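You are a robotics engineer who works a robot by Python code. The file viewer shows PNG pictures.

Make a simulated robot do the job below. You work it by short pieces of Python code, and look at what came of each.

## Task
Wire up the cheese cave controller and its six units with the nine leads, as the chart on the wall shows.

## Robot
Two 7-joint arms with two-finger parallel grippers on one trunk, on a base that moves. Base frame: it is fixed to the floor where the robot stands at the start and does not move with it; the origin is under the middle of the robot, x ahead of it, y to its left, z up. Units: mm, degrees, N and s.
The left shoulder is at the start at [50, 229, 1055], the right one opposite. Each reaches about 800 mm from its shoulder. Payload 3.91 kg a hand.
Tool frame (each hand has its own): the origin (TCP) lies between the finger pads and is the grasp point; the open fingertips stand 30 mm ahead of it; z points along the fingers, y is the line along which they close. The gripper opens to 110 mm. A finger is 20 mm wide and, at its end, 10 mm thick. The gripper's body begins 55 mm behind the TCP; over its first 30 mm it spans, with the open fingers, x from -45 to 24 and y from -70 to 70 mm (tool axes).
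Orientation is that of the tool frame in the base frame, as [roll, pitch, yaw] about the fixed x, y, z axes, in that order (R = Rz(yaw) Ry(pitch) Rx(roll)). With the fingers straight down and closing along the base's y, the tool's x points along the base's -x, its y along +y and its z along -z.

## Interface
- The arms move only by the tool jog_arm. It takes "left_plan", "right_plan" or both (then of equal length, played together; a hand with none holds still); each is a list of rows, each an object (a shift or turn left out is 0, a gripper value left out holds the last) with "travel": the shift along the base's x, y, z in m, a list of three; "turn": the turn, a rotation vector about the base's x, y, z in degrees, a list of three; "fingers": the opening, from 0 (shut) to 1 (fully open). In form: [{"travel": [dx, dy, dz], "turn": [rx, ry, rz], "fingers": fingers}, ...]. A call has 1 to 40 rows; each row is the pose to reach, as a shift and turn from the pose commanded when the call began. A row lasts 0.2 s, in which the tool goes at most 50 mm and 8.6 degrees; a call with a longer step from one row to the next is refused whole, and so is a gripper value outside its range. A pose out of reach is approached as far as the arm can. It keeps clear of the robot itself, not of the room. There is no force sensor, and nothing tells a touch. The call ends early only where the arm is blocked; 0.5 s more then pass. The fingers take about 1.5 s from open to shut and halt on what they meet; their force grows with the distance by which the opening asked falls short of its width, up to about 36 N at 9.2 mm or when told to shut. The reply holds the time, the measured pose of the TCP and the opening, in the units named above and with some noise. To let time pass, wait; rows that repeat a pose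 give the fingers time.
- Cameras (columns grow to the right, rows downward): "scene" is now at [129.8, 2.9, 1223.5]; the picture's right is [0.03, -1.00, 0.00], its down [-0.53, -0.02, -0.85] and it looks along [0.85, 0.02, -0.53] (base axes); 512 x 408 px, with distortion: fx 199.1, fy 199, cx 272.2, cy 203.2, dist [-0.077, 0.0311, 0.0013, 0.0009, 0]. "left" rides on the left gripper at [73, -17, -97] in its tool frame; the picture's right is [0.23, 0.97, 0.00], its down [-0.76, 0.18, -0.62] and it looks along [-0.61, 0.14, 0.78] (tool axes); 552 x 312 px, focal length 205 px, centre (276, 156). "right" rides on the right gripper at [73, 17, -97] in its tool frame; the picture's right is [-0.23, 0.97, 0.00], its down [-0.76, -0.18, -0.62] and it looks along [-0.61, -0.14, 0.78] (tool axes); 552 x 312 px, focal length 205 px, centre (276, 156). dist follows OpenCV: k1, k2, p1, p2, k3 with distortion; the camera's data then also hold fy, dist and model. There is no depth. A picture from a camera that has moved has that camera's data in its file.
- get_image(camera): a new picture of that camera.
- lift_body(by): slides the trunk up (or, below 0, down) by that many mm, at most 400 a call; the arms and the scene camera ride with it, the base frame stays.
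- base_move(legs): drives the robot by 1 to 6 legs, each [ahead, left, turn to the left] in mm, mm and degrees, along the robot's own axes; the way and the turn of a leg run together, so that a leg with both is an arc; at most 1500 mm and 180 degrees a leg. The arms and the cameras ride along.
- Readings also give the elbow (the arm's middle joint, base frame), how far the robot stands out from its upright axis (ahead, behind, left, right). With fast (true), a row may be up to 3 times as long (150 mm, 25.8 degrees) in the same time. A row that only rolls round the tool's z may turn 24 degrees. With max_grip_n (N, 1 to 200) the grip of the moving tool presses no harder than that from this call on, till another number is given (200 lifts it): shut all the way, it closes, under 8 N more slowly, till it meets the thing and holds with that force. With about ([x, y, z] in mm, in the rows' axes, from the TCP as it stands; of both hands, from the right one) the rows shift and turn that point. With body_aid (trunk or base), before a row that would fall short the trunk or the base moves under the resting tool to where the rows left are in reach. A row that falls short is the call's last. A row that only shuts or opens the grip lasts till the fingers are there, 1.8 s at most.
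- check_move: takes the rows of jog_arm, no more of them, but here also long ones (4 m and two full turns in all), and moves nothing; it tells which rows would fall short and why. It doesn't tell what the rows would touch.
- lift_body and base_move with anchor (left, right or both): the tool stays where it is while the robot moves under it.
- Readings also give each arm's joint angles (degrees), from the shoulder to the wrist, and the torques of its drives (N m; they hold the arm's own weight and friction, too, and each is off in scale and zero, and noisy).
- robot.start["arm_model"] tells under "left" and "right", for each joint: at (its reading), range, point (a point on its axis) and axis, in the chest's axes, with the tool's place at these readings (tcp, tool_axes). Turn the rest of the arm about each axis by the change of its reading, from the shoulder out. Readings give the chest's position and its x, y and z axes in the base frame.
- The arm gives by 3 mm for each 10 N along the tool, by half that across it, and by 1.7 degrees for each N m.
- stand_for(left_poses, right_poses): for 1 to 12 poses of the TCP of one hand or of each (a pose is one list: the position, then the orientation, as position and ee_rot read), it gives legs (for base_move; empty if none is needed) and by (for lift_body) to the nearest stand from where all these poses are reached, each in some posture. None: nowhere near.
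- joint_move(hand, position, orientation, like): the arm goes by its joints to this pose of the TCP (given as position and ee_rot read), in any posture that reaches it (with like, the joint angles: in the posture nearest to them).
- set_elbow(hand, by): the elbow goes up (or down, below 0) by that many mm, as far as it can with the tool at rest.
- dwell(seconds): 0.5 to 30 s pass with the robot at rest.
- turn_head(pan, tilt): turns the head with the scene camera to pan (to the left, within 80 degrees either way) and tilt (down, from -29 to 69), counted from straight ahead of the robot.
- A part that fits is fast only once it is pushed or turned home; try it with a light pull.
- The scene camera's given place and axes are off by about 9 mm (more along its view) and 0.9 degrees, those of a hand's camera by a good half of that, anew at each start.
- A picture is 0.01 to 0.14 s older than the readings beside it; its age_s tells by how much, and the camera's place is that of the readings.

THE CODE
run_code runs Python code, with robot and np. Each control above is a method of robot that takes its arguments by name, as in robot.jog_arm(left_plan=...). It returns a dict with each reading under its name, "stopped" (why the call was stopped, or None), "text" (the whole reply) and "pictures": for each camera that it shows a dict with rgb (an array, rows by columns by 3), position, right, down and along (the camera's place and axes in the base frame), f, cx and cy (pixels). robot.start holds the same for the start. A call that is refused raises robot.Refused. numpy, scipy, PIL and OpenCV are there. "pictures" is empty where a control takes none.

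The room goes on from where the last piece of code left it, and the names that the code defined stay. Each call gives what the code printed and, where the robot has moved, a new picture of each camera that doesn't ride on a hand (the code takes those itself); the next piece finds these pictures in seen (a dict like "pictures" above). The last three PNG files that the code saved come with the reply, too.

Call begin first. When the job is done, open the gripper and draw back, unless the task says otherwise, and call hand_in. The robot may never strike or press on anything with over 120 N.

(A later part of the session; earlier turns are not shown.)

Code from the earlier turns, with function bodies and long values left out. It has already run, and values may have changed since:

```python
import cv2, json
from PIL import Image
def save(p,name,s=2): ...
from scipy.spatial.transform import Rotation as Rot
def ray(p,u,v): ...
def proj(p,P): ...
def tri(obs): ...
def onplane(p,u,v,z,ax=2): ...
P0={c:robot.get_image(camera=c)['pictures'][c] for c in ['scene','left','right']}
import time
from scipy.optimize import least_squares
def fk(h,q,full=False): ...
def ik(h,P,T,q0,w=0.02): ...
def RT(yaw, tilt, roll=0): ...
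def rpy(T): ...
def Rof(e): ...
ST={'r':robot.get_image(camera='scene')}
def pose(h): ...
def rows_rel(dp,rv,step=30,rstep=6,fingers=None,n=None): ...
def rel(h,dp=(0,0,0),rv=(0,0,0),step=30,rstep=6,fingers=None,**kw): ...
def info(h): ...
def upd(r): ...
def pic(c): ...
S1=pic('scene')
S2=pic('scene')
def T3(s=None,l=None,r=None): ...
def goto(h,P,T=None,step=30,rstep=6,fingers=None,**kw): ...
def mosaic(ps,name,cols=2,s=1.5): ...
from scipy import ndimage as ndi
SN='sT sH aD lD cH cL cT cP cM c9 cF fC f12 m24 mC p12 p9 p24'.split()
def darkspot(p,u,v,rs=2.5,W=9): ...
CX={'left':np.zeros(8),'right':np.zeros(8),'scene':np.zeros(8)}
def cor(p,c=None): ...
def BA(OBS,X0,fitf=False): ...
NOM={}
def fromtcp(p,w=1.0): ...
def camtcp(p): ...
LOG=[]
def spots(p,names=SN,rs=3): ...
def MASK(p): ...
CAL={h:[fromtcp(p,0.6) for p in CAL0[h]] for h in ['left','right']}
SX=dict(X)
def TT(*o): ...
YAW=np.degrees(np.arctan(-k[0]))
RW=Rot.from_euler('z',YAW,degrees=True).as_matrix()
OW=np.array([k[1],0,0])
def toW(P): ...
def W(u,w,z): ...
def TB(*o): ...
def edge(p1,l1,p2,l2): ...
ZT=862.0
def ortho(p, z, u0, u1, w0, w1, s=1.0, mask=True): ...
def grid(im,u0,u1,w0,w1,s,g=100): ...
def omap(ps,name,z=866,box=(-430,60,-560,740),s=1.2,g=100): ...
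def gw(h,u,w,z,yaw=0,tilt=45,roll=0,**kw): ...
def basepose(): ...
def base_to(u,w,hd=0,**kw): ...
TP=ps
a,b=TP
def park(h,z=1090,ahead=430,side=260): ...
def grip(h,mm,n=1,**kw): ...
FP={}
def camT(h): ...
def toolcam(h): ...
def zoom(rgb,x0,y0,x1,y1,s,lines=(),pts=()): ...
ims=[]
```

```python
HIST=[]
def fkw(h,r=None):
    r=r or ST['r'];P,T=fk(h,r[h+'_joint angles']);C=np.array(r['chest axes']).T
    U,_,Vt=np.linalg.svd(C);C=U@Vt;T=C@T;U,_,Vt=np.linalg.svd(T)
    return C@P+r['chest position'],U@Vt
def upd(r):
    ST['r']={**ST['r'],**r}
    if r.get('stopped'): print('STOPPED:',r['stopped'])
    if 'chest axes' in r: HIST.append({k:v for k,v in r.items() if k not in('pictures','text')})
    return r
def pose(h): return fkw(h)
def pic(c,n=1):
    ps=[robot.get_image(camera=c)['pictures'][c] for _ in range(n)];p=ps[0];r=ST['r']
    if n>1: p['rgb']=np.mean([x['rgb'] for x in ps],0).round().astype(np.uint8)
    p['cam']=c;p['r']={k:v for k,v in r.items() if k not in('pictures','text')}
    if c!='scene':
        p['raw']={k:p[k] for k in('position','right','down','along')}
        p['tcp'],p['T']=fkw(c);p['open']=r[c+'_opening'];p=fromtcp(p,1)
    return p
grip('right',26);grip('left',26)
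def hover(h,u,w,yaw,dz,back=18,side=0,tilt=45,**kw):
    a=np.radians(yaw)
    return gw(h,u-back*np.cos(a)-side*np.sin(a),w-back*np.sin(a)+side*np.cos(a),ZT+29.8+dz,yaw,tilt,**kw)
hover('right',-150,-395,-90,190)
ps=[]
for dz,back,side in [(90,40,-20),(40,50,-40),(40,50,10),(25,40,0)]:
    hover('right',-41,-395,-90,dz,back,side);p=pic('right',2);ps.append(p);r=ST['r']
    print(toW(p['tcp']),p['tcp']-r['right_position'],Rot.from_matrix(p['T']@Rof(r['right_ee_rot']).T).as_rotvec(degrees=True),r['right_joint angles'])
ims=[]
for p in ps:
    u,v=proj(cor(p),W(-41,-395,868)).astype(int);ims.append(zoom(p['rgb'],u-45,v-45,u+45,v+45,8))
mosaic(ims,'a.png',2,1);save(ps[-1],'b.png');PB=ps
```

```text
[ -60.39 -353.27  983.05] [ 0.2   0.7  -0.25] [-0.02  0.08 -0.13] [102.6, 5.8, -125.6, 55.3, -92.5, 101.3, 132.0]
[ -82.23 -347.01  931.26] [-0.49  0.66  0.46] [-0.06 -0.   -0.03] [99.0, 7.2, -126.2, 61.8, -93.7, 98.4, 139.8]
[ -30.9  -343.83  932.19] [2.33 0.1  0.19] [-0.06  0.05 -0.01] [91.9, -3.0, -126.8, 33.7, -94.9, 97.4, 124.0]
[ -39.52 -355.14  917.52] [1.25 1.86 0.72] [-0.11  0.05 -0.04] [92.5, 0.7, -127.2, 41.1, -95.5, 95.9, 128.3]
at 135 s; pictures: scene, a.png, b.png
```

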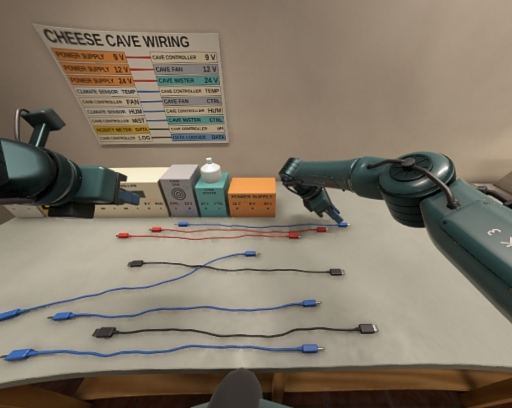

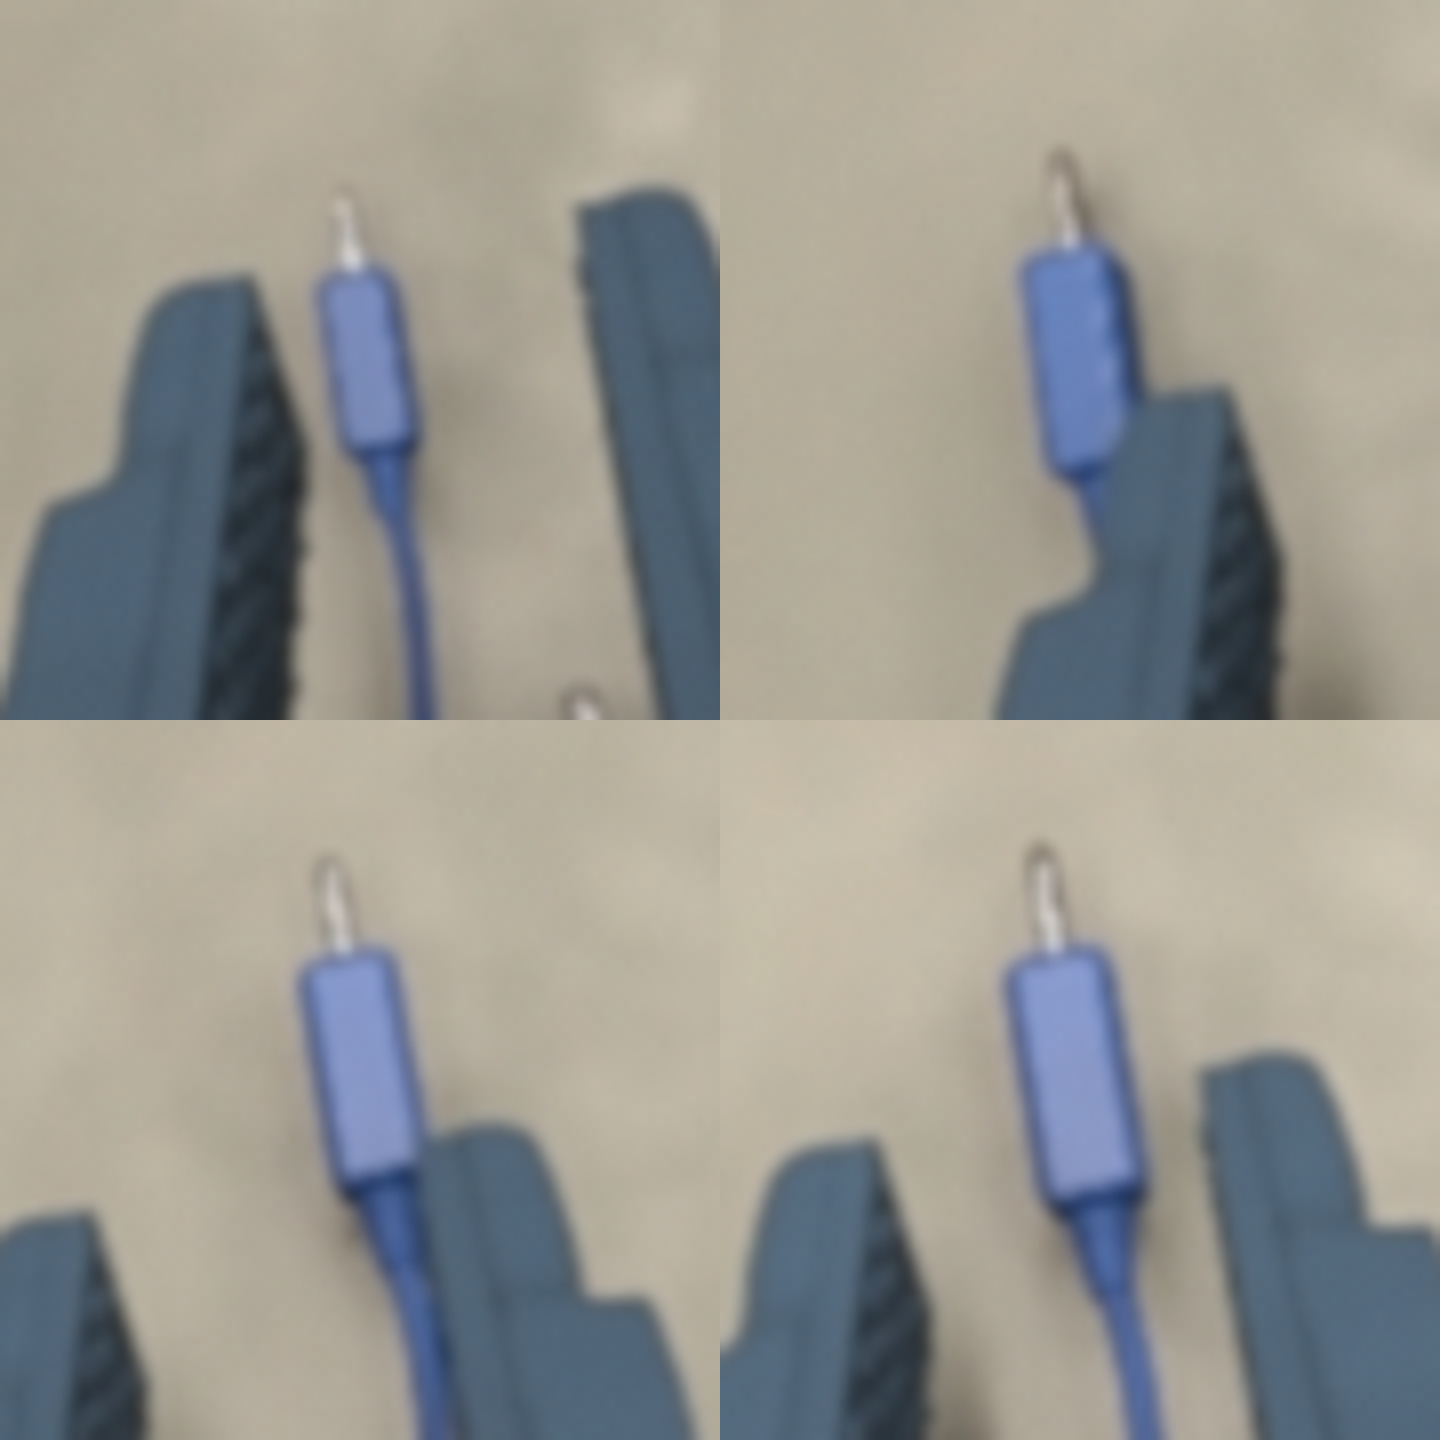

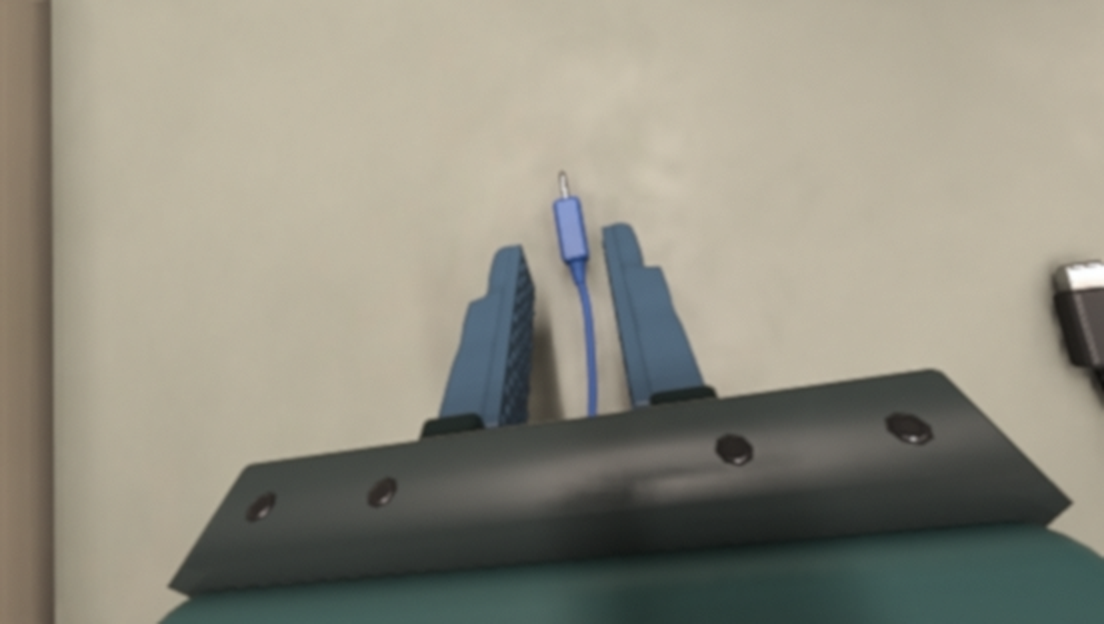

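```python
import itertools
DIM={'blue':dict(L=26.,Wd=11.,H=11.,pin=14.,pw=3.5,ph=3.5,ch=0),'red':dict(L=28.,Wd=12.,H=12.,pin=10.,pw=5.5,ph=5.5,ch=1),'black':dict(L=28.,Wd=16.,H=8.,pin=12.,pw=12.,ph=4.5,ch=1)}
_d=np.array([v for v in itertools.product([0,.5,1],repeat=3) if max(v)==1],float);_d/=np.linalg.norm(_d,axis=1)[:,None]
def boxv(L,Wd,H,r=1.6):
    return np.vstack([np.array(s)*((np.array([L,Wd,H])/2-r)+r*_d) for s in itertools.product([1,-1],repeat=3)])
def cyl(x0,x1,r0,r1):
    a=np.linspace(0,2*np.pi,12,endpoint=False)
    return np.vstack([np.c_[np.full(12,x),r*np.cos(a),r*np.sin(a)] for x,r in [(x0,r0),(x1,r1)]])
def pinv(D):
    if D['pw']>D['ph']: return boxv(D['pin'],D['pw'],D['ph'],.3)+[D['L']/2+D['pin']/2,0,0]
    return cyl(D['L']/2,D['L']/2+D['pin'],D['pw']/2,D['pw']/2)
def hull(uv):
    i=cv2.convexHull(uv.astype(np.float32),returnPoints=False)[:,0];return i
def MASK(p,dil=2):
    m=np.zeros((312,552),np.uint8)
    body=np.array([(0,312),(0,290),(45,230),(105,165),(452,221),(508,285),(552,312)])
    if p['cam']=='right': body=np.array([(552,312),(552,270),(540,248),(472,180),(120,229),(80,292),(70,312)])
    cv2.fillPoly(m,[body.astype(np.int32)],1)
    q=toolcam(p['cam']);o=p['open']/2+.5
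    for s in (1,-1):
        for z0,z1,t,xx in [(8,30,10.5,10),(-45,12,15,10),(-55,-10,21,10),(-58,-40,27,14)]:
            uv=proj(q,[(x,s*y,z) for x in(-xx,xx) for y in (o,o+t) for z in(z0,z1)])
            cv2.fillPoly(m,[(uv[hull(uv)]-.5).round().astype(np.int32)],1)
    return cv2.dilate(m,np.ones((2*dil+1,2*dil+1),np.uint8)) if dil else m
def plugR(hd,pitch=0,roll=0): return RW@Rot.from_euler('xyz',[roll,-pitch,hd],degrees=True).as_matrix()
def edgepts(p,q,C,R,D,rs,mask):
    V=boxv(D['L'],D['Wd'],D['H']);uv=proj(q,V@R.T+C);hi=hull(uv)
    others=[proj(q,v@R.T+C) for v in (pinv(D),cyl(-D['L']/2-12,-D['L']/2,2.5,4))];others=[o[hull(o)].astype(np.float32) for o in others]
    g=p['rgb'][...,D['ch']].astype(float);cen=uv.mean(0);out=[];ts=np.arange(-rs,rs+.01,.25)
    for a,b in zip(hi,np.roll(hi,-1)):
        e=uv[b]-uv[a];l=np.linalg.norm(e)
        if l<2.5: continue
        n=np.array([e[1],-e[0]])/l
        if n@(uv[a]-cen)<0:n=-n
        k=max(1,int(l/1.2))
        for t in (np.arange(k)+.5)/k:
            x=uv[a]+t*e
            if not(5<x[0]<547 and 5<x[1]<307) or mask[int(x[1]),int(x[0])]: continue
            if any(cv2.pointPolygonTest(o,(float(x[0]),float(x[1])),True)>-1.0 for o in others): continue
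            s=lambda dt: ndi.map_coordinates(g,[(x[1]+n[1]*(ts+dt))-.5,(x[0]+n[0]*(ts+dt))-.5],order=1)
            gr=ndi.gaussian_filter1d(s(.6)-s(-.6),1.5,mode='nearest');j=np.argmax(gr)
            if j in(0,len(ts)-1) or gr[j]<10: continue
            dj=.5*(gr[j-1]-gr[j+1])/(gr[j-1]-2*gr[j]+gr[j+1]-1e-9)
            out.append((a,b,t,n,x+n*(ts[j]+dj*.25)))
    return out
def blobinit(p,col,guess,rad=25):
    # centroid of the thick part of the coloured blob near the guess, on the plane of the guess
    s=2;u,w,z=guess;box=(u-rad-20,u+rad+20,w-rad-20,w+rad+20);im,m=ortho(p,z,*box,s);im=im.astype(float)
    r,g,b=im[...,0],im[...,1],im[...,2]
    k={'blue':(b-r>35),'red':(r-g>55),'black':(im.max(2)<0.68*np.median(im.max(2)[m]))&(abs(b-r)<25)&(r-g<30)}[col]&m
    k=ndi.binary_fill_holes(k);d=int(7.5*s);k=cv2.morphologyEx(k.astype(np.uint8),cv2.MORPH_OPEN,cv2.getStructuringElement(cv2.MORPH_ELLIPSE,(d,d)))
    lab,n=ndi.label(k);best=None
    for i in range(1,n+1):
        yy,xx=np.nonzero(lab==i)
        if len(yy)<120*s*s: continue
        P=np.c_[box[1]-(yy+.5)/s,box[3]-(xx+.5)/s];c=P.mean(0);ev=np.linalg.eigh(np.cov(P.T))[1][:,1]
        dd=np.hypot(*(c-[u,w]))
        if dd<rad and(best is None or dd<best[0]): best=(dd,c,np.degrees(np.arctan2(ev[1],ev[0])))
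    return best and best[1:]
def fitplug(ps,col,x0,free=(0,1,2,3),rss=(3,2,1.5),name=None):
    # x: u,w,z,heading,pitch,roll,L,Wd,H
    D=dict(DIM[col]);x=np.r_[x0,np.zeros(6-len(x0)),D['L'],D['Wd'],D['H']].astype(float);free=list(free)
    qs=[cor(p) for p in ps];ms=[MASK(p) for p in ps]
    def un(x): return W(*x[:3]),plugR(*x[3:6]),{**D,'L':x[6],'Wd':x[7],'H':x[8]}
    for rs in rss:
        E=[edgepts(p,q,*un(x),rs,m) for p,q,m in zip(ps,qs,ms)]
        xx=x.copy()
        def f(y):
            xx[free]=y;C,R,Dd=un(xx);V=boxv(Dd['L'],Dd['Wd'],Dd['H'])@R.T+C;r=[]
            for q,e in zip(qs,E):
                uv=proj(q,V);r+=[n@(uv[a]*(1-t)+uv[b]*t-m) for a,b,t,n,m in e]
            return np.r_[r,0.02*(y-x[free])]
        s=least_squares(f,x[free],loss='soft_l1',f_scale=.3);x[free]=s.x
    if name:
        ims=[];C,R,Dd=un(x)
        for p,q in zip(ps,qs):
            Ls=[]
            for v in (boxv(Dd['L'],Dd['Wd'],Dd['H']),pinv(Dd)):
                uv=proj(q,v@R.T+C);i=hull(uv);Ls.append(uv[np.r_[i,i[0]]])
            u,v=proj(q,C).astype(int);ims.append(zoom(p['rgb'],u-35,v-40,u+35,v+30,6,Ls))
        mosaic(ims,name,min(4,len(ims)),1)
    return x,[len(e) for e in E],s.fun[:-len(free)].std()
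print(blobinit(PB[-1],'blue',(-41,-395,868)))
cc,an=blobinit(PB[-1],'blue',(-41,-395,868))
print(fitplug(PB,'blue',[*cc,868,-90],free=(0,1,2,3,6,7,8),name='a.png'))
```

```text
(array([ -40.55, -394.37]), np.float64(90.4800882865717))
(array([ -40.88, -395.84,  866.12,  -90.47,    0.  ,    0.  ,   27.27,   11.84,   10.1 ]), [30, 35, 37, 49], np.float64(0.3843883694665525))
at 135 s; pictures: a.png
```

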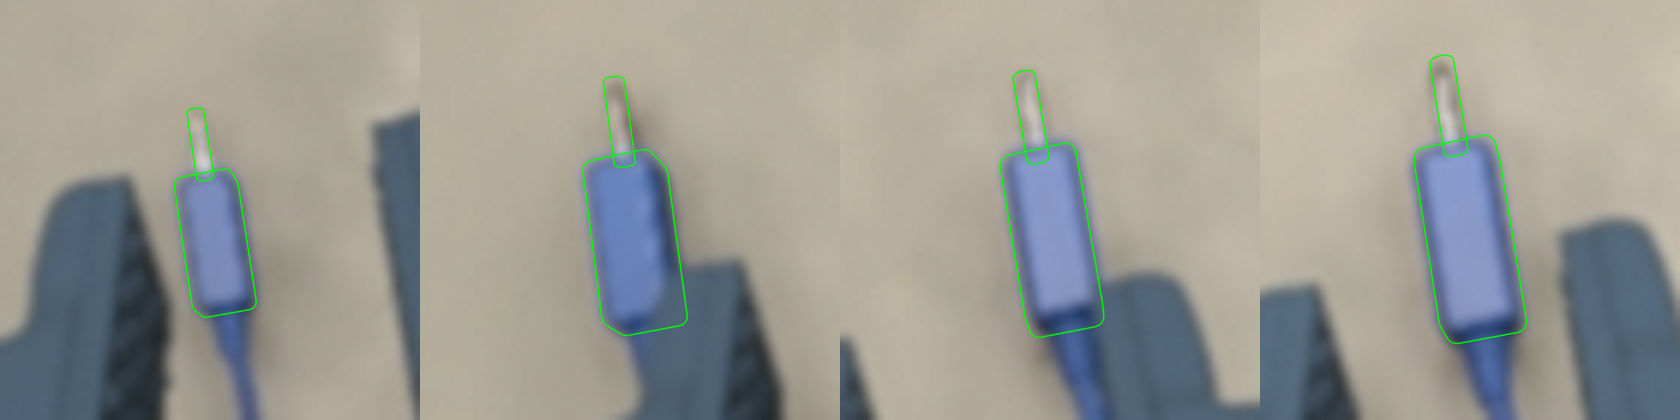

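```python
DIM['blue'].update(L=27.,Wd=11.6,H=10.6,pin=13.5)
x=fitplug(PB,'blue',[*cc,866,-90])[0];print(x)
hover('right',x[0],x[1],x[3],10);
for k in range(2): hover('right',x[0],x[1],x[3],3)
print(toW(pose('right')[0]))
for k in range(7):
    rel('right',[0,0,-1]);r=ST['r'];p,t=pose('right')
    print(k,toW(p),r['right_position'][2],rpy(t),r['right_joint torques'])
    if k>1 and abs(p[2]-zl[-2])<0.7: break
    zl=(zl if k else [])+[p[2]]
save(pic('right'),'a.png')
```

```text
[ -40.88 -395.82  866.2   -90.57    0.      0.     27.     11.6    10.6 ]
[ -41.2  -378.58  895.1 ]
0 [ -41.2  -378.17  893.54] 894.3 [179.98 -45.08 -86.84] [19.7, -1.5, 2.73, -3.87, -0.48, 0.22, -0.08]
1 [ -40.65 -377.94  893.13] 892.9 [-179.84  -45.1   -86.93] [19.77, -1.55, 2.79, -3.84, -0.5, 0.22, -0.09]
2 [ -41.03 -378.64  891.72] 891.1 [179.95 -45.11 -86.87] [19.9, -1.45, 2.74, -3.8, -0.49, 0.21, -0.08]
3 [ -40.95 -377.87  890.86] 891.2 [179.97 -45.05 -86.81] [19.77, -1.55, 2.64, -3.69, -0.49, 0.22, -0.09]
4 [ -40.89 -378.09  889.44] 889.8 [-180.    -45.17  -86.79] [19.91, -1.63, 2.54, -3.74, -0.5, 0.24, -0.07]
5 [ -41.18 -378.43  888.73] 888.2 [179.95 -45.17 -86.83] [19.83, -1.6, 2.75, -3.7, -0.44, 0.21, -0.05]
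6 [ -41.15 -377.69  888.02] 888.2 [179.99 -45.12 -86.78] [18.17, -1.59, 2.65, -3.44, -0.34, 0.01, -0.08]
at 140 s; pictures: scene, a.png
```

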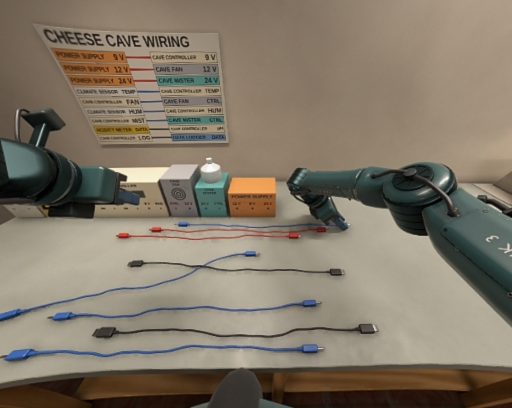

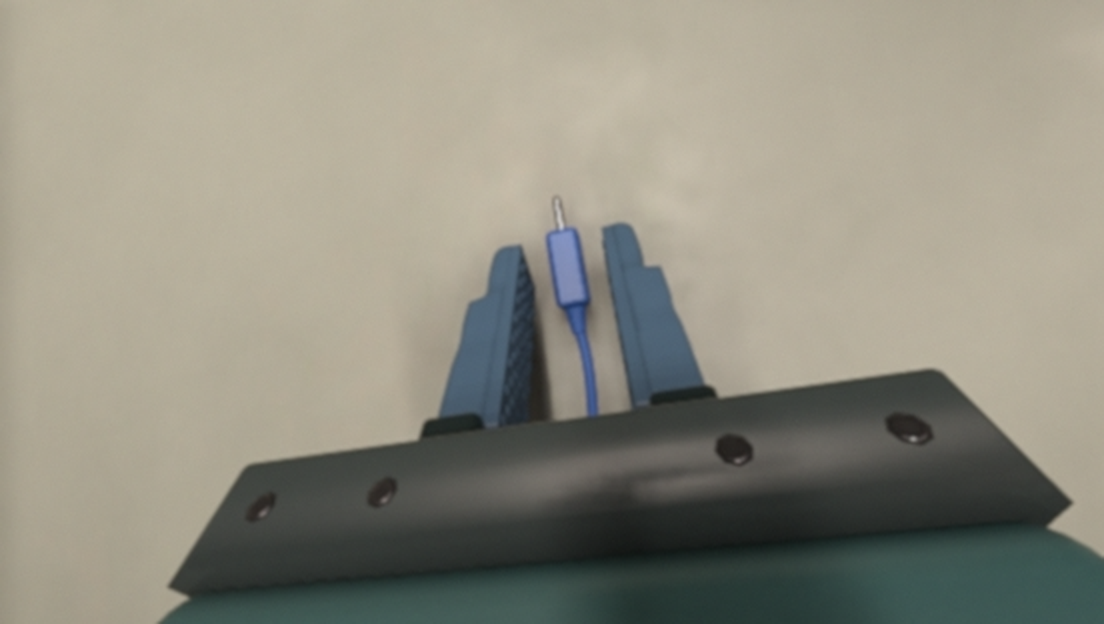

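```python
ZT=860.1
def jac(h,r=None,off=(0,0,30)):
    r=r or ST['r'];q=np.array(r[h+'_joint angles'],float);C=np.array(r['chest axes']).T;J=[]
    P,T=fk(h,q);P=P+T@np.array(off)
    for i in range(7):
        d=q.copy();d[i]+=.01;p,t=fk(h,d);p=p+t@np.array(off);J.append(C@(p-P)/np.radians(.01)/1000)
    return np.array(J)
def tq(h): return np.array(ST['r'][h+'_joint torques'],float)
def force(h,t0,r=None):
    # force of the world on the fingertips, in table axes
    r=r or ST['r'];J=jac(h,r);wt=1/np.array([.1,.08,.07,.06,.025,.02,.02])
    F=np.linalg.lstsq(J*wt[:,None],-(np.array(r[h+'_joint torques'])-t0)*wt,rcond=None)[0];return F@RW
t0=np.mean([r['right_joint torques'] for r in HIST[-7:-2]],0)
for r in HIST[-7:]: print(force('right',t0,r))
def wv(u,w,z): return RW@np.array([u,w,z],float)
rel('right',wv(0,1,1.5));print(toW(pose('right')[0]),force('right',t0))
pa=pic('right',2)
grip('right',0);info('right');print(toW(pose('right')[0]),force('right',t0))
pb=pic('right',2)
rel('right',[0,0,25]);pc=pic('right',2);info('right')
mosaic([zoom(p['rgb'],245,85,325,175,7) for p in (pa,pb,pc)],'a.png',3,1)
```

```text
[0.   0.07 0.11]
[-0.03 -0.04 -0.04]
[-0.06  0.02 -0.01]
[ 0.04 -0.01  0.08]
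[ 0.05 -0.04 -0.14]
[ 0.09 -0.21  0.04]
[-0.13  0.25  2.38]
[ -41.35 -376.91  888.09] [ 0.17 -0.3   0.77]
right [1065.5, -380.4, 888.0] [179.9, -45.1, -86.8] open 10.9 q [89.8, 2.7, -128.1, 41.1, -96.7, 93.0, 129.0]
[ -41.16 -376.49  888.73] [0.33 0.13 0.22]
right [1063.9, -379.9, 914.2] [179.9, -45.0, -86.8] open 10.9 q [92.9, 4.0, -127.4, 44.1, -96.2, 94.8, 128.9]
at 142 s; pictures: scene, a.png
```

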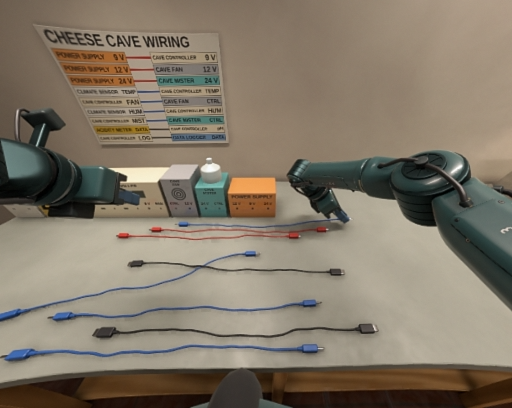

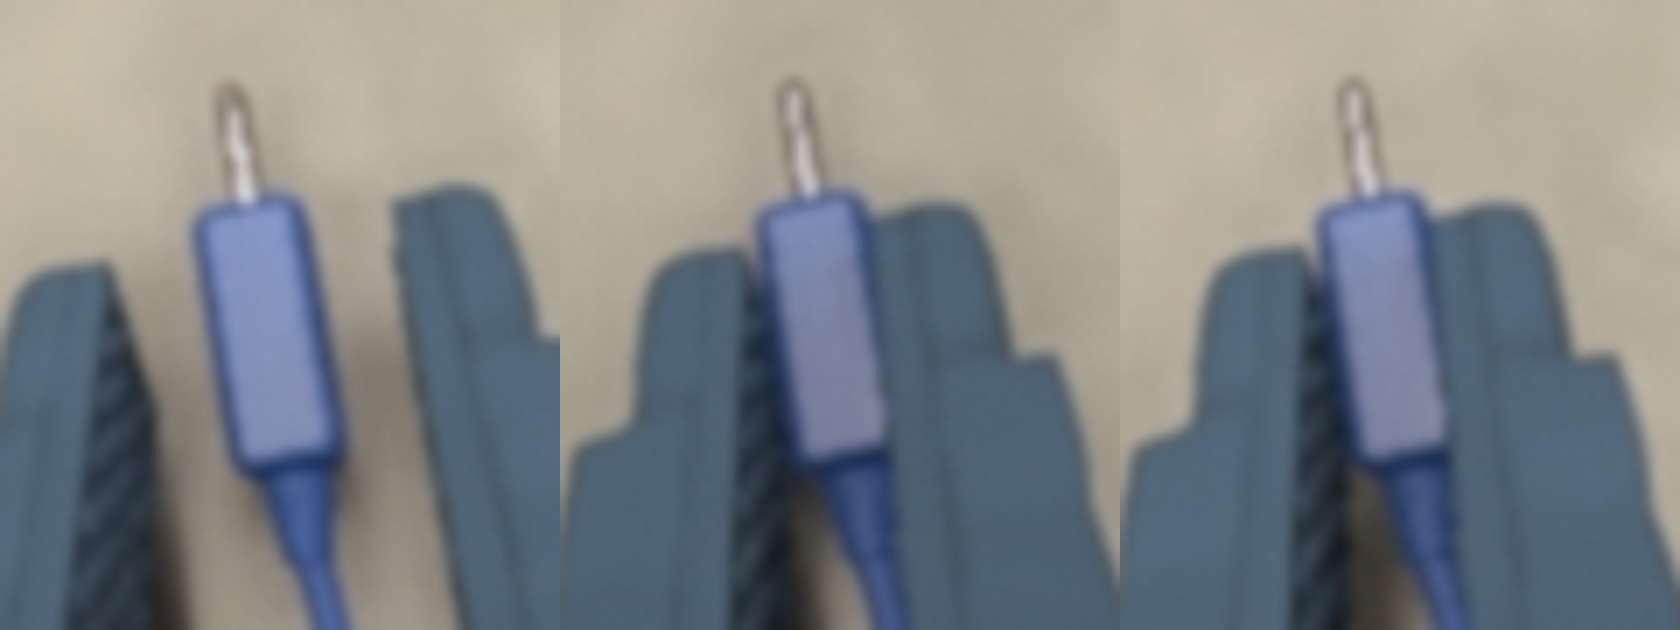

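```python
HELD={'right':dict(col='blue',fwd=19.3,down=22.6,ref=pc)}
rel('right',wv(0,-150,0),step=20)
r=base_to(-675,-200,anchor='right');info('right');print(toW(pose('right')[0]))
r=base_to(-675,-540);info('right');print(toW(pose('right')[0]))
```

```text
base [-674.03 -199.29 1146.      0.04]
right [1073.7, -528.4, 913.3] [179.8, -45.0, -86.7] open 10.9 q [89.5, 11.2, -122.2, 35.3, -104.6, 90.6, 117.0]
[ -41.22 -525.62  912.34]
base [-676.13 -543.16 1146.1     0.21]
right [1095.6, -868.5, 912.8] [180.0, -45.1, -86.6] open 10.9 q [89.5, 11.2, -122.2, 35.3, -104.6, 90.6, 117.0]
[ -42.26 -867.29  912.23]
at 149 s; pictures: scene
```

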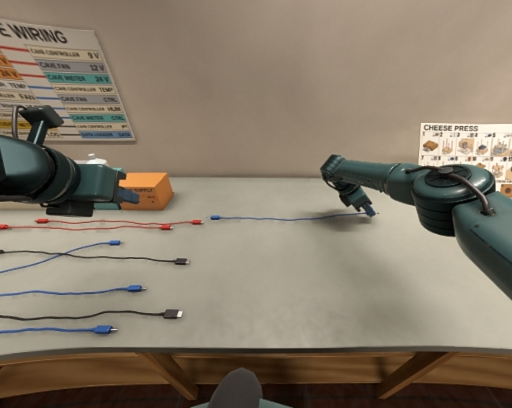

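```python
gw('right',-130,-840,950,0,45,step=20,rstep=6);info('right')
base_to(-655,-700,anchor='right');info('right');print(toW(pose('right')[0]))
def reach(h,u,w,z,yaw,tilt=45,roll=0):
    r=ST['r'];C=np.array(r['chest axes']).T
    q,e=ik(h,C.T@(W(u,w,z)-r['chest position']),C.T@RT(YAW+yaw,tilt,roll),np.array(r[h+'_joint angles']))
    print(h,'ik',q.round(0),round(e,1),'elbow',toW(C@fk(h,q,True)[2][3]+r['chest position']));return e
reach('left',-40,-396,889,90)
hover('left',-120,-378,90,140);info('left')
p=pic('left');save(p,'a.png');print(blobinit(p,'blue',(-40,-378,866),50))
```

```text
right [1005.2, -846.6, 950.8] [180.0, -45.2, 3.6] open 10.9 q [107.6, 62.4, -123.2, 112.8, -135.1, 47.3, 73.3]
base [-655.42 -700.8  1147.     -0.12]
right [1005.4, -847.2, 949.4] [-179.9, -45.3, 3.4] open 10.9 q [101.8, 37.9, -116.1, 115.7, -138.6, 65.4, 95.7]
[-129.6  -840.57  950.06]
left ik [  86.   14. -112.   44. -114.   95.  123.] 0.0 elbow [-301.25 -413.97 1116.58]
left [987.2, -402.6, 1029.1] [-179.9, -44.5, 93.8] open 25.9 q [110.3, 29.2, -118.8, 81.0, -100.4, 107.5, 134.1]
None
at 160 s; pictures: scene, a.png
```

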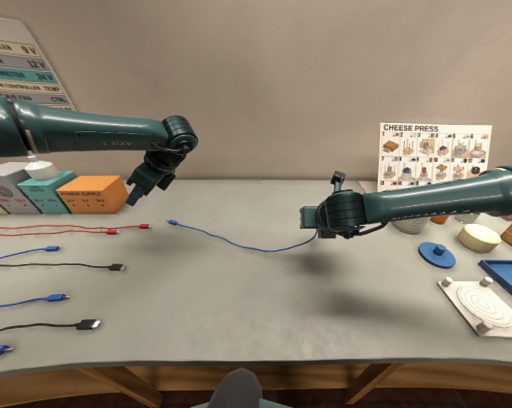

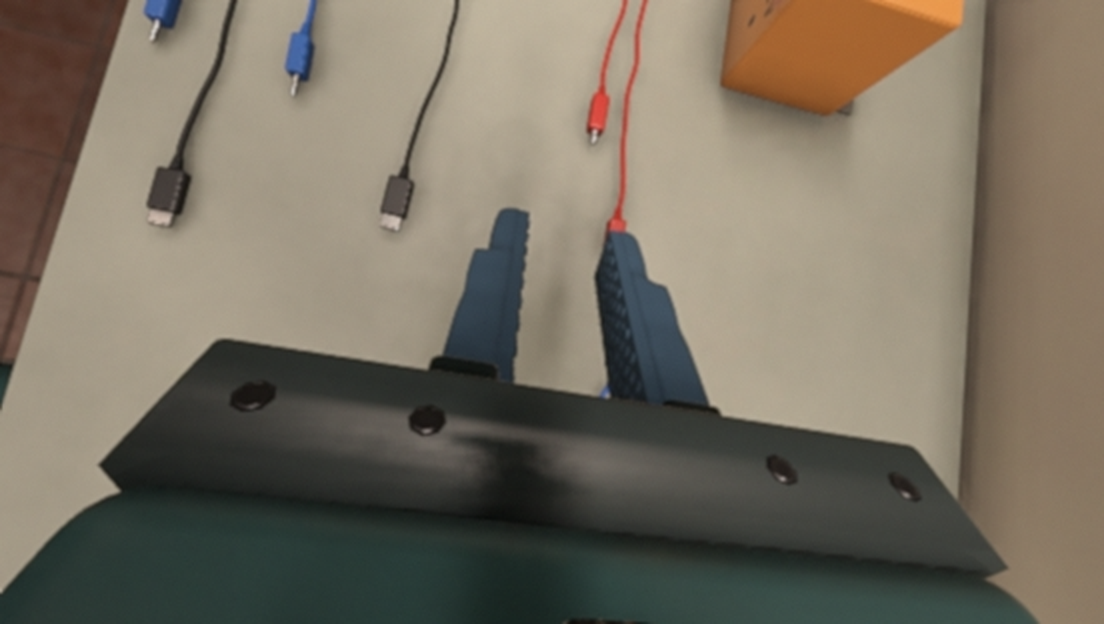

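```python
kp=[((863,580),(-38,115)),((1231,582),(-41,-395.8)),((805,589),(-67,191)),((1188,590),(-63,-321)),((734,601),(-93,281)),((1134,601),(-90,-230)),((810,654),(-193,186)),((1259,667),(-217,-323)),((618,735),(-314,373)),((1058,634),(-157,-108)),((728,742),(-324,267)),((1234,717),(-296,-243)),((843,768),(-353,155)),((1370,758),(-352,-348)),((706,791),(-380,280)),((1275,786),(-385,-230))]
PP=[W(*b,866) for a,b in kp]+[np.array([1133,26.7,1049]),np.array([1099.6,-179.8,955.6]),np.array([1055.9,449.9,995.2])]
UV=np.array([a for a,b in kp]+[(937,421),(1086,507),(604,476)])/3
s=least_squares(lambda x:np.r_[np.ravel(proj(cor(S2,np.r_[x,0,0]),PP)-UV),x[:3]/15],np.zeros(6),loss='soft_l1');CX['scene']=np.r_[s.x,0,0];print(s.x,s.fun.std())
def spt(u,v,z=866,p=None):
    p=p or seen['scene'];p=dict(p);p['cam']='scene';return toW(onplane(cor(p),u,v,z))
print(spt(173,222.7),spt(144,226),spt(184,226.5))
S=pic('scene');omap([S],'a.png',box=(-430,60,-1000,0),s=1.4)
```

```text
[15.15 15.96 15.53 -0.53  0.68 -0.29] 0.48299954642769066
[ -46.48 -404.59  866.  ] [ -63.49 -316.36  866.  ] [ -64.04 -447.08  866.  ]
at 160 s; pictures: a.png
```

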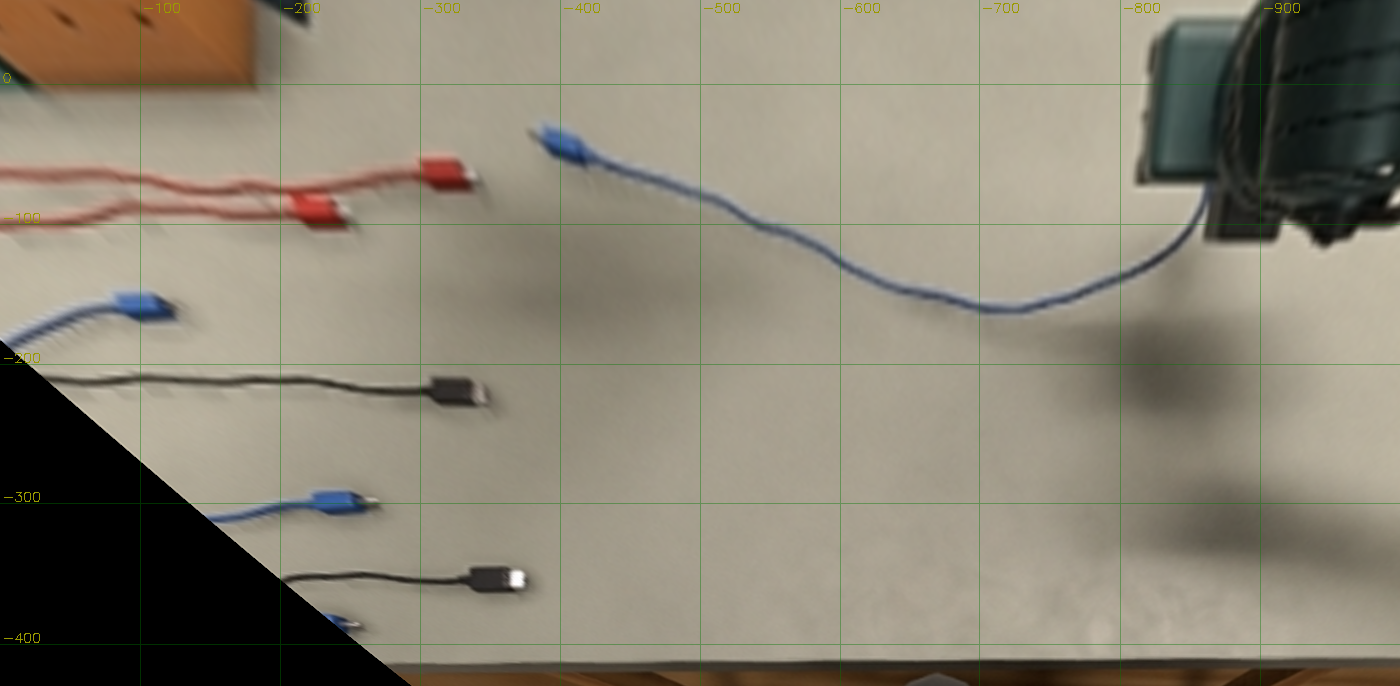

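```python
def wrap(a): return (a+180)%360-180
def look(h,col,u,w,hd,stages=((45,48),(20,34)),name='a.png',op=26):
    if abs(ST['r'][h+'_opening']-op)>2: grip(h,op)
    z=ZT+DIM[col]['H']/2+.4;ps=[]
    for dz,back in stages:
        hover(h,u,w,hd,dz,back);p=pic(h,2)
        b=blobinit(p,col,(u,w,z))
        if b is None: save(p,name);print('plug not found');return None
        (u,w),an=b;hd=hd+wrap(2*(an-hd))/2
        x,n,e=fitplug([p],col,[u,w,z,hd],free=(0,1,3));u,w,hd=x[0],x[1],x[3];ps.append(p)
        print(x[:4],n,round(e,2))
    x,n,e=fitplug(ps[-1:],col,[u,w,z,hd],free=(0,1,3),rss=(1.5,),name=name)
    return x[:4]
def grasp(h,col,x,back=19.5,name='b.png',side=0):
    for k in range(2): hover(h,x[0],x[1],x[3],4.0 if k==0 else 1.5,back,side,step=12)
    t0=tq(h);F=np.zeros(3)
    for k in range(8):
        rel(h,[0,0,-.8]);F=force(h,t0)
        if F[2]>.7: break
    zc=pose(h)[0][2];print('touch at',round(zc,1),'F',F,'steps',k+1)
    rel(h,[0,0,F[2]*.3+.8]);pa=pic(h,2)
    z=ZT+DIM[col]['H']/2+.4
    xa,n,e=fitplug([pa],col,[x[0],x[1],zc-28.2+DIM[col]['H']/2+.4,x[3]],free=(0,1,3),rss=(2,1.5))
    P,T=pose(h);d=Rot.from_euler('z',-(YAW+x[3]),degrees=True).apply(W(*xa[:3])-P);print('plug from TCP (fwd,left,up)',d,'hd',round(xa[3]-x[3],1))
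    grip(h,0);P2,T2=pose(h);pb=pic(h,2);print('opening',ST['r'][h+'_opening'],'F',force(h,t0),'z',round(P2[2],1))
    HELD[h]=dict(col=col,fwd=d[0],down=P2[2]-xa[2],ref=pb,zc=zc)
    rel(h,[0,0,25],step=12);pc=pic(h,2)
    cx=285 if h=='right' else 272
    mosaic([zoom(p['rgb'],cx-40,80,cx+40,170,6) for p in (pa,pb,pc)],name,3,1)
x=look('left','blue',-43,-403,65)
```

```text
[ -45.22 -405.79  865.8    71.14] [28] 0.08
[ -44.76 -405.52  865.8    70.31] [54] 0.07
at 162 s; pictures: scene, a.png
```

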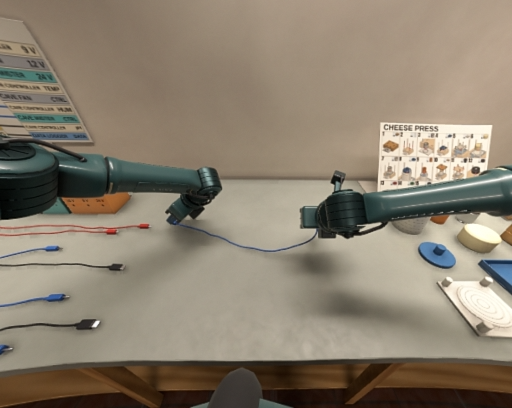

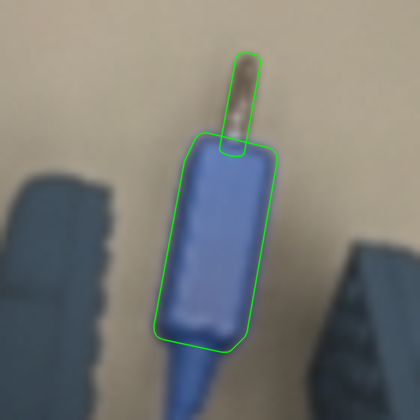

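```python
grasp('left','blue',x);print(HELD['left']['fwd'],HELD['left']['down'])
```

```text
touch at 889.0 F [-0.96 -0.04  2.62] steps 5
plug from TCP (fwd,left,up) [ 18.92   1.69 -23.14] hd 0.2
opening 10.7 F [ 0.45 -0.11 -0.2 ] z 889.6
18.922042976143462 23.143422978407784
at 168 s; pictures: scene, b.png
```

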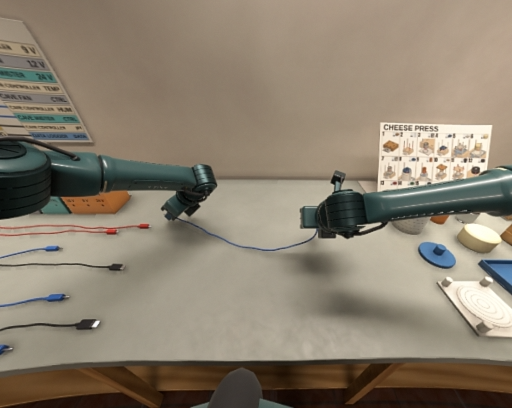

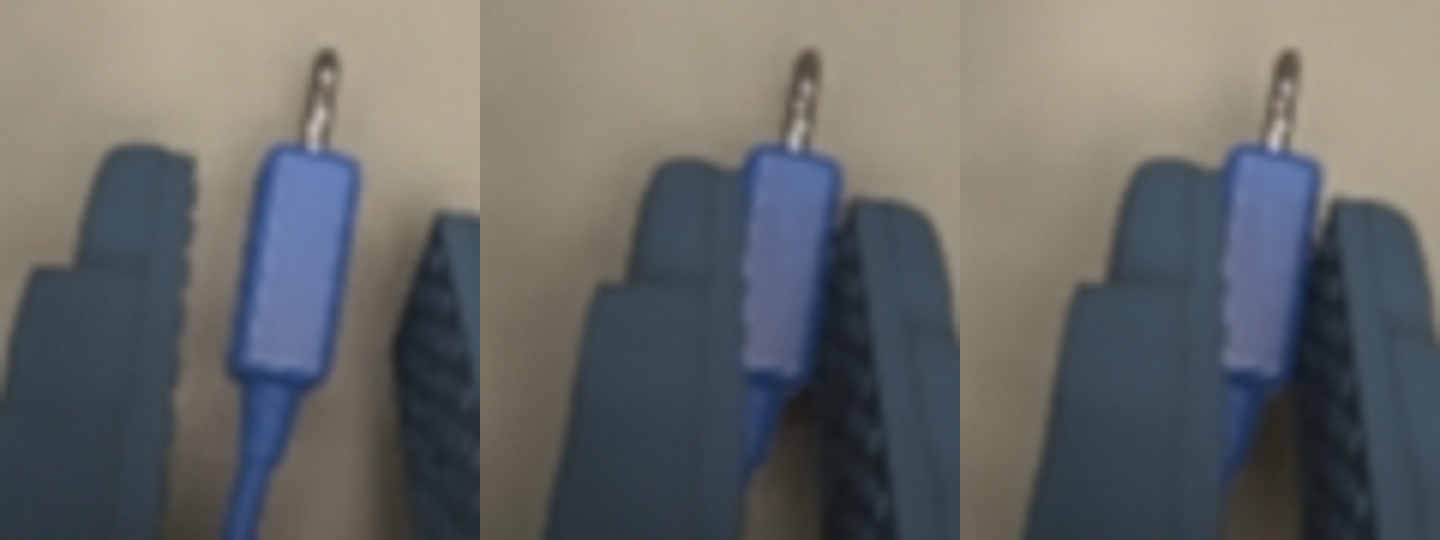

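```python
P0['scene']['cam']='scene'
X,r=tri([(cor(S2),238/3,905/3),(cor(P0['scene']),200/3,793/3),(cor(S1),73,266)]);print('hub',toW(X),r)
print('feet',[spt(u/3,v/3,0,S2) for u,v in [(105,1150),(472,1130)]])
def both(L=None,R=None,step=25,rstep=6):
    D={}
    for h,g in (('left',L),('right',R)):
        if g is None: continue
        g=list(g)+[0,45,0][len(g)-3:];p,t=pose(h)
        D[h]=(W(*g[:3])-p,Rot.from_matrix(RT(YAW+g[3],g[4],g[5])@t.T).as_rotvec(degrees=True),W(*g[:3]))
    n=max(1,int(np.ceil(max(max(np.linalg.norm(d)/step,np.linalg.norm(v)/rstep) for d,v,_ in D.values()))))
    assert n<=40
    r=upd(robot.jog_arm(**{h+'_plan':rows_rel(d,v,n=n) for h,(d,v,_) in D.items()}))
    for h in D:
        e=pose(h)[0]-D[h][2]
        if np.linalg.norm(e)>4: print(h,'off by',e@RW,[l for l in r['text'].split('\n') if not l.startswith(('left_','right_','chest','head','stands','robot x','trunk','t:'))])
    return r
both((-110,-480,1000,30),(-130,-850,1000))
both((-170,-530,1090),(-170,-860,1090));info('left');info('right');print(ST['r']['stands out'],toW(ST['r']['left_elbow']))
```

```text
hub [-252.73 1055.38  419.67] [0.81 3.52 4.31]
feet [array([-418.87, 1343.45,    0.  ]), array([-425.01,  763.95,    0.  ])]
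left [944.4, -537.4, 1090.8] [-179.8, -44.9, 3.7] open 10.7 q [128.9, 47.1, -117.2, 125.6, -113.1, 67.8, 84.3]
right [966.6, -868.1, 1090.4] [-179.9, -44.7, 3.5] open 10.9 q [120.8, 46.1, -107.8, 124.4, -114.5, 73.3, 83.5]
[513.0, 295.0, 512.0, 505.0] [-426.07 -256.4  1281.5 ]
at 172 s; pictures: scene
```

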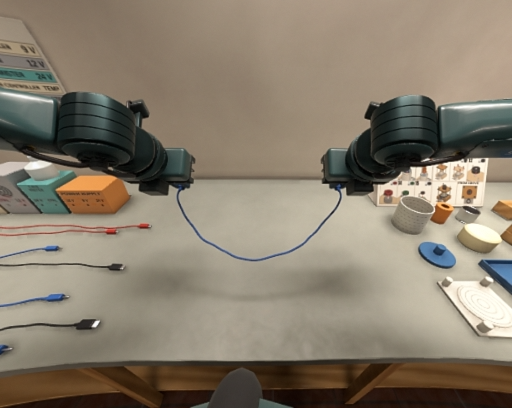

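```python
base_to(-690,-690)
base_to(-690,440)
print(toW(pose('left')[0]),toW(pose('right')[0]))
reach('left',-34,674,922,0);reach('right',-34,352,922,0)
```

```text
base [-689.74 -690.49 1145.9    -0.02]
base [-698.71  436.47 1146.3     0.87]
[-217.69  617.89 1090.88] [-211.16  286.22 1091.09]
left ik [  81.   39.  -92.   80. -132.   50.   57.] 0.0 elbow [-406.16  851.47 1105.49]
right ik [  87.   21. -102.   76. -134.   57.   75.] 0.0 elbow [-347.74  121.02 1126.27]
at 184 s; pictures: scene
```

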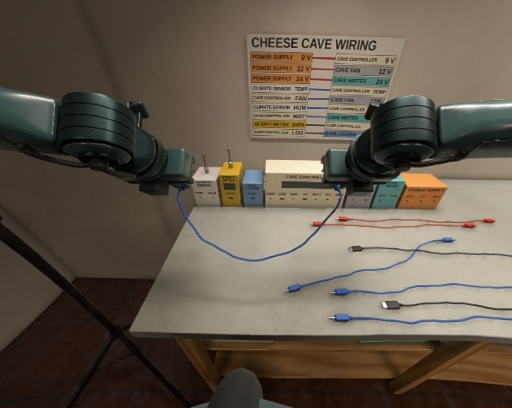

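```python
def spots(p,names=SN,rs=3,dl=np.zeros(3)):
    q=cor(p);out={};m=MASK(p,3)
    for n in names:
        X=SX[n]+dl;d=X-q['position']
        if d@q['along']<20 or np.linalg.norm(d)>420: continue
        if (d@RW)[0]/np.linalg.norm(d)<0.22: continue
        u,v=proj(q,X)
        if not(0<u<552 and 0<v<312): continue
        if m[int(v),int(u)]: continue
        r=darkspot(p,u,v,rs,W=13 if n in('aD','lD','cL','cP') else 8)
        if r: out[n]=r[:2]
    return out
def showspots(p,sp,dl=np.zeros(3),s=2):
    q=cor(p);return zoom(p['rgb'],0,0,552,200,s,pts=[(proj(q,SX[n]+dl),(0,255,0)) for n in SN if (SX[n]-q['position'])@q['along']>20]+[(np.array(v),(255,0,255)) for v in sp.values()])
NV=[]
both((-120,650,1000),(-120,352,1000))
NV+=[pic('left',2),pic('right',2)]
both((-100,610,950),(-100,400,950))
NV+=[pic('left',2),pic('right',2)]
both((-95,674,935),(-95,352,935))
NV+=[pic('left',2),pic('right',2)]
mosaic([showspots(p,spots(p),s=1.5) for p in NV],'a.png',2,1)
```

```text
at 188 s; pictures: scene, a.png
```

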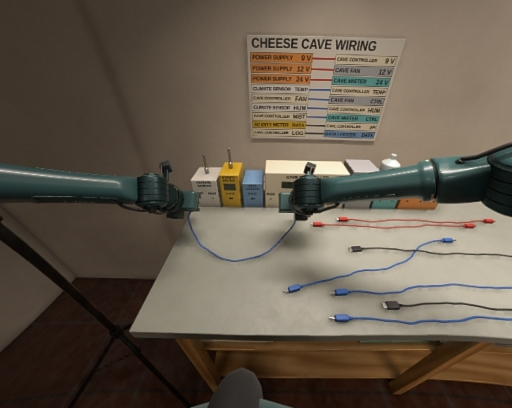

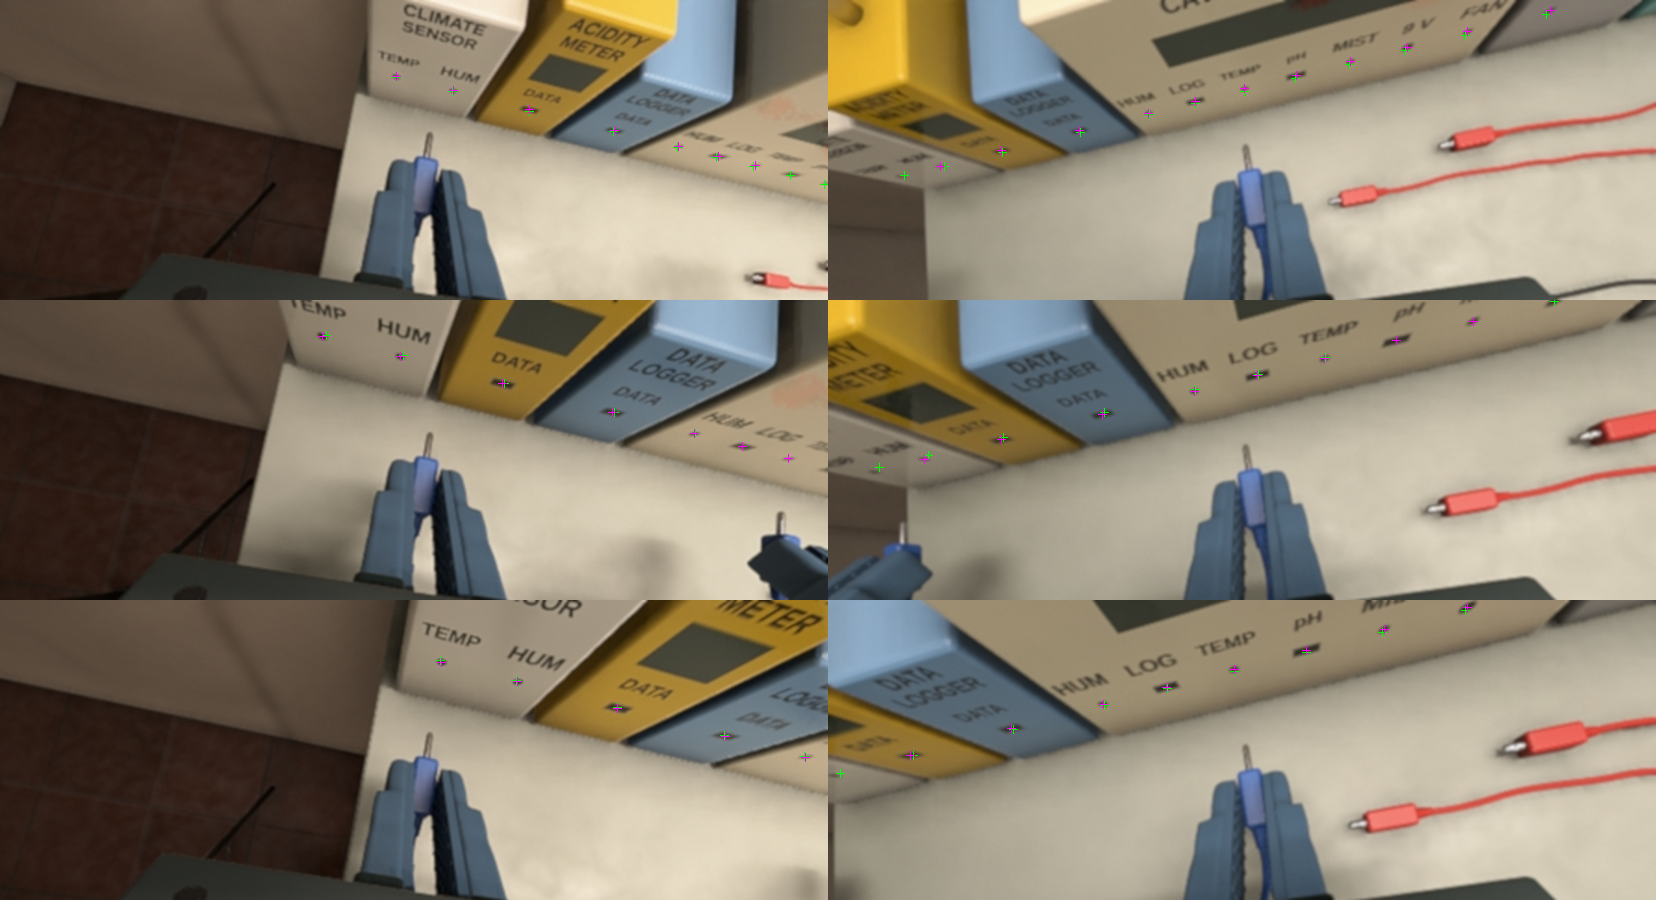

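```python
from scipy.sparse import lil_matrix
def BA2(views,sig_u=.4,sig_z=.3):
    obs=[(i,SN.index(n),np.array(uv)) for i,p in enumerate(views) for n,uv in spots(p).items()]
    nv=len(views);hs={'left':0,'right':1};vi=[[k for k,o in enumerate(obs) if o[0]==i] for i in range(nv)]
    si=np.array([o[1] for o in obs]);UV=np.array([o[2] for o in obs])
    def un(x): return x[:14].reshape(2,7),x[14:68].reshape(18,3),x[68:71],x[71:].reshape(nv,6)
    def f(x):
        c,X,ln,D=un(x);r=np.zeros((len(obs),2))
        for i,p in enumerate(views):
            if not vi[i]: continue
            cc=c[hs[p['cam']]].copy();cc[3:6]+=D[i,3:];q=cor(p,np.r_[cc,0]);q['position']=q['position']+D[i,:3]
            r[vi[i]]=np.atleast_2d(proj(q,X[si[vi[i]]]@RW.T+OW))-UV[vi[i]]
        return np.r_[r.ravel()/.15,(D[:,:3]/.6).ravel(),(D[:,3:]/.06).ravel(),(X[:,0]-ln[0]-ln[1]*X[:,1]/1000)/sig_u,(X[:,2]-ln[2])/sig_z,c[:,:3].ravel()/6,c[:,6]/.3]
    x0=np.r_[CX['left'][:7],CX['right'][:7],np.ravel([toW(SX[n]) for n in SN]),0,0,899,np.zeros(6*nv)]
    s=least_squares(f,x0,loss='soft_l1',f_scale=1.5,max_nfev=25)
    c,X,ln,D=un(s.x);cov=np.linalg.inv(s.jac.T@s.jac)
    print('n',len(obs),'res px',(s.fun[:2*len(obs)]*.15).std(),'line',ln);print(c);print('sd',np.sqrt(np.diag(cov))[:14].reshape(2,7));print('D sd',D.std(0))
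    return c,X,D
views=[p for h in('left','right') for p in CAL[h] if len(spots(p))>=3]+NV
t=time.time();c,X,D=BA2(views);print(time.time()-t)
for n,x in zip(SN,X):print(n,x)
print(D[-6:])
```

```text
n 175 res px 0.0434801670299069 line [ -0.19   0.08 899.1 ]
[[-3.06  2.72  3.77 -0.45 -0.44  0.01 -0.12]
 [-4.05 -2.25  1.9  -0.1  -0.36  0.   -0.2 ]]
sd [[0.5  0.58 1.06 0.09 0.05 0.06 0.27]
 [0.45 0.52 1.07 0.09 0.05 0.06 0.27]]
D sd [0.43 0.47 0.44 0.02 0.02 0.03]
28.581161975860596
sT [ -0.16 673.77 899.15]
sH [ -0.13 629.57 899.17]
aD [ -0.16 566.43 899.13]
lD [ -0.13 491.26 899.18]
cH [ -0.15 429.59 899.14]
cL [ -0.08 390.43 899.09]
cT [ -0.19 351.23 899.08]
cP [ -0.17 312.02 899.07]
cM [ -0.14 272.85 899.09]
c9 [ -0.18 233.65 899.06]
cF [ -0.28 194.51 899.12]
fC [ -0.27 143.9  899.03]
f12 [ -0.11  97.91 899.06]
m24 [ -0.14  44.97 899.09]
mC [ -0.18   0.93 899.02]
p12 [ -0.14 -56.08 899.08]
p9 [  -0.23 -106.08  899.04]
p24 [  -0.24 -156.07  899.1 ]
[[-0.66  0.04 -0.63 -0.03 -0.02  0.01]
 [-0.39  0.63 -0.8  -0.02  0.02  0.  ]
 [ 0.66 -0.86 -0.36  0.   -0.01  0.08]
 [ 1.24 -0.59  0.17  0.03 -0.    0.05]
 [ 0.02  0.76 -0.16  0.    0.01 -0.05]
 [ 0.26 -0.01 -0.71 -0.   -0.01  0.01]]
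at 188 s; pictures: none, as the robot has not moved
```

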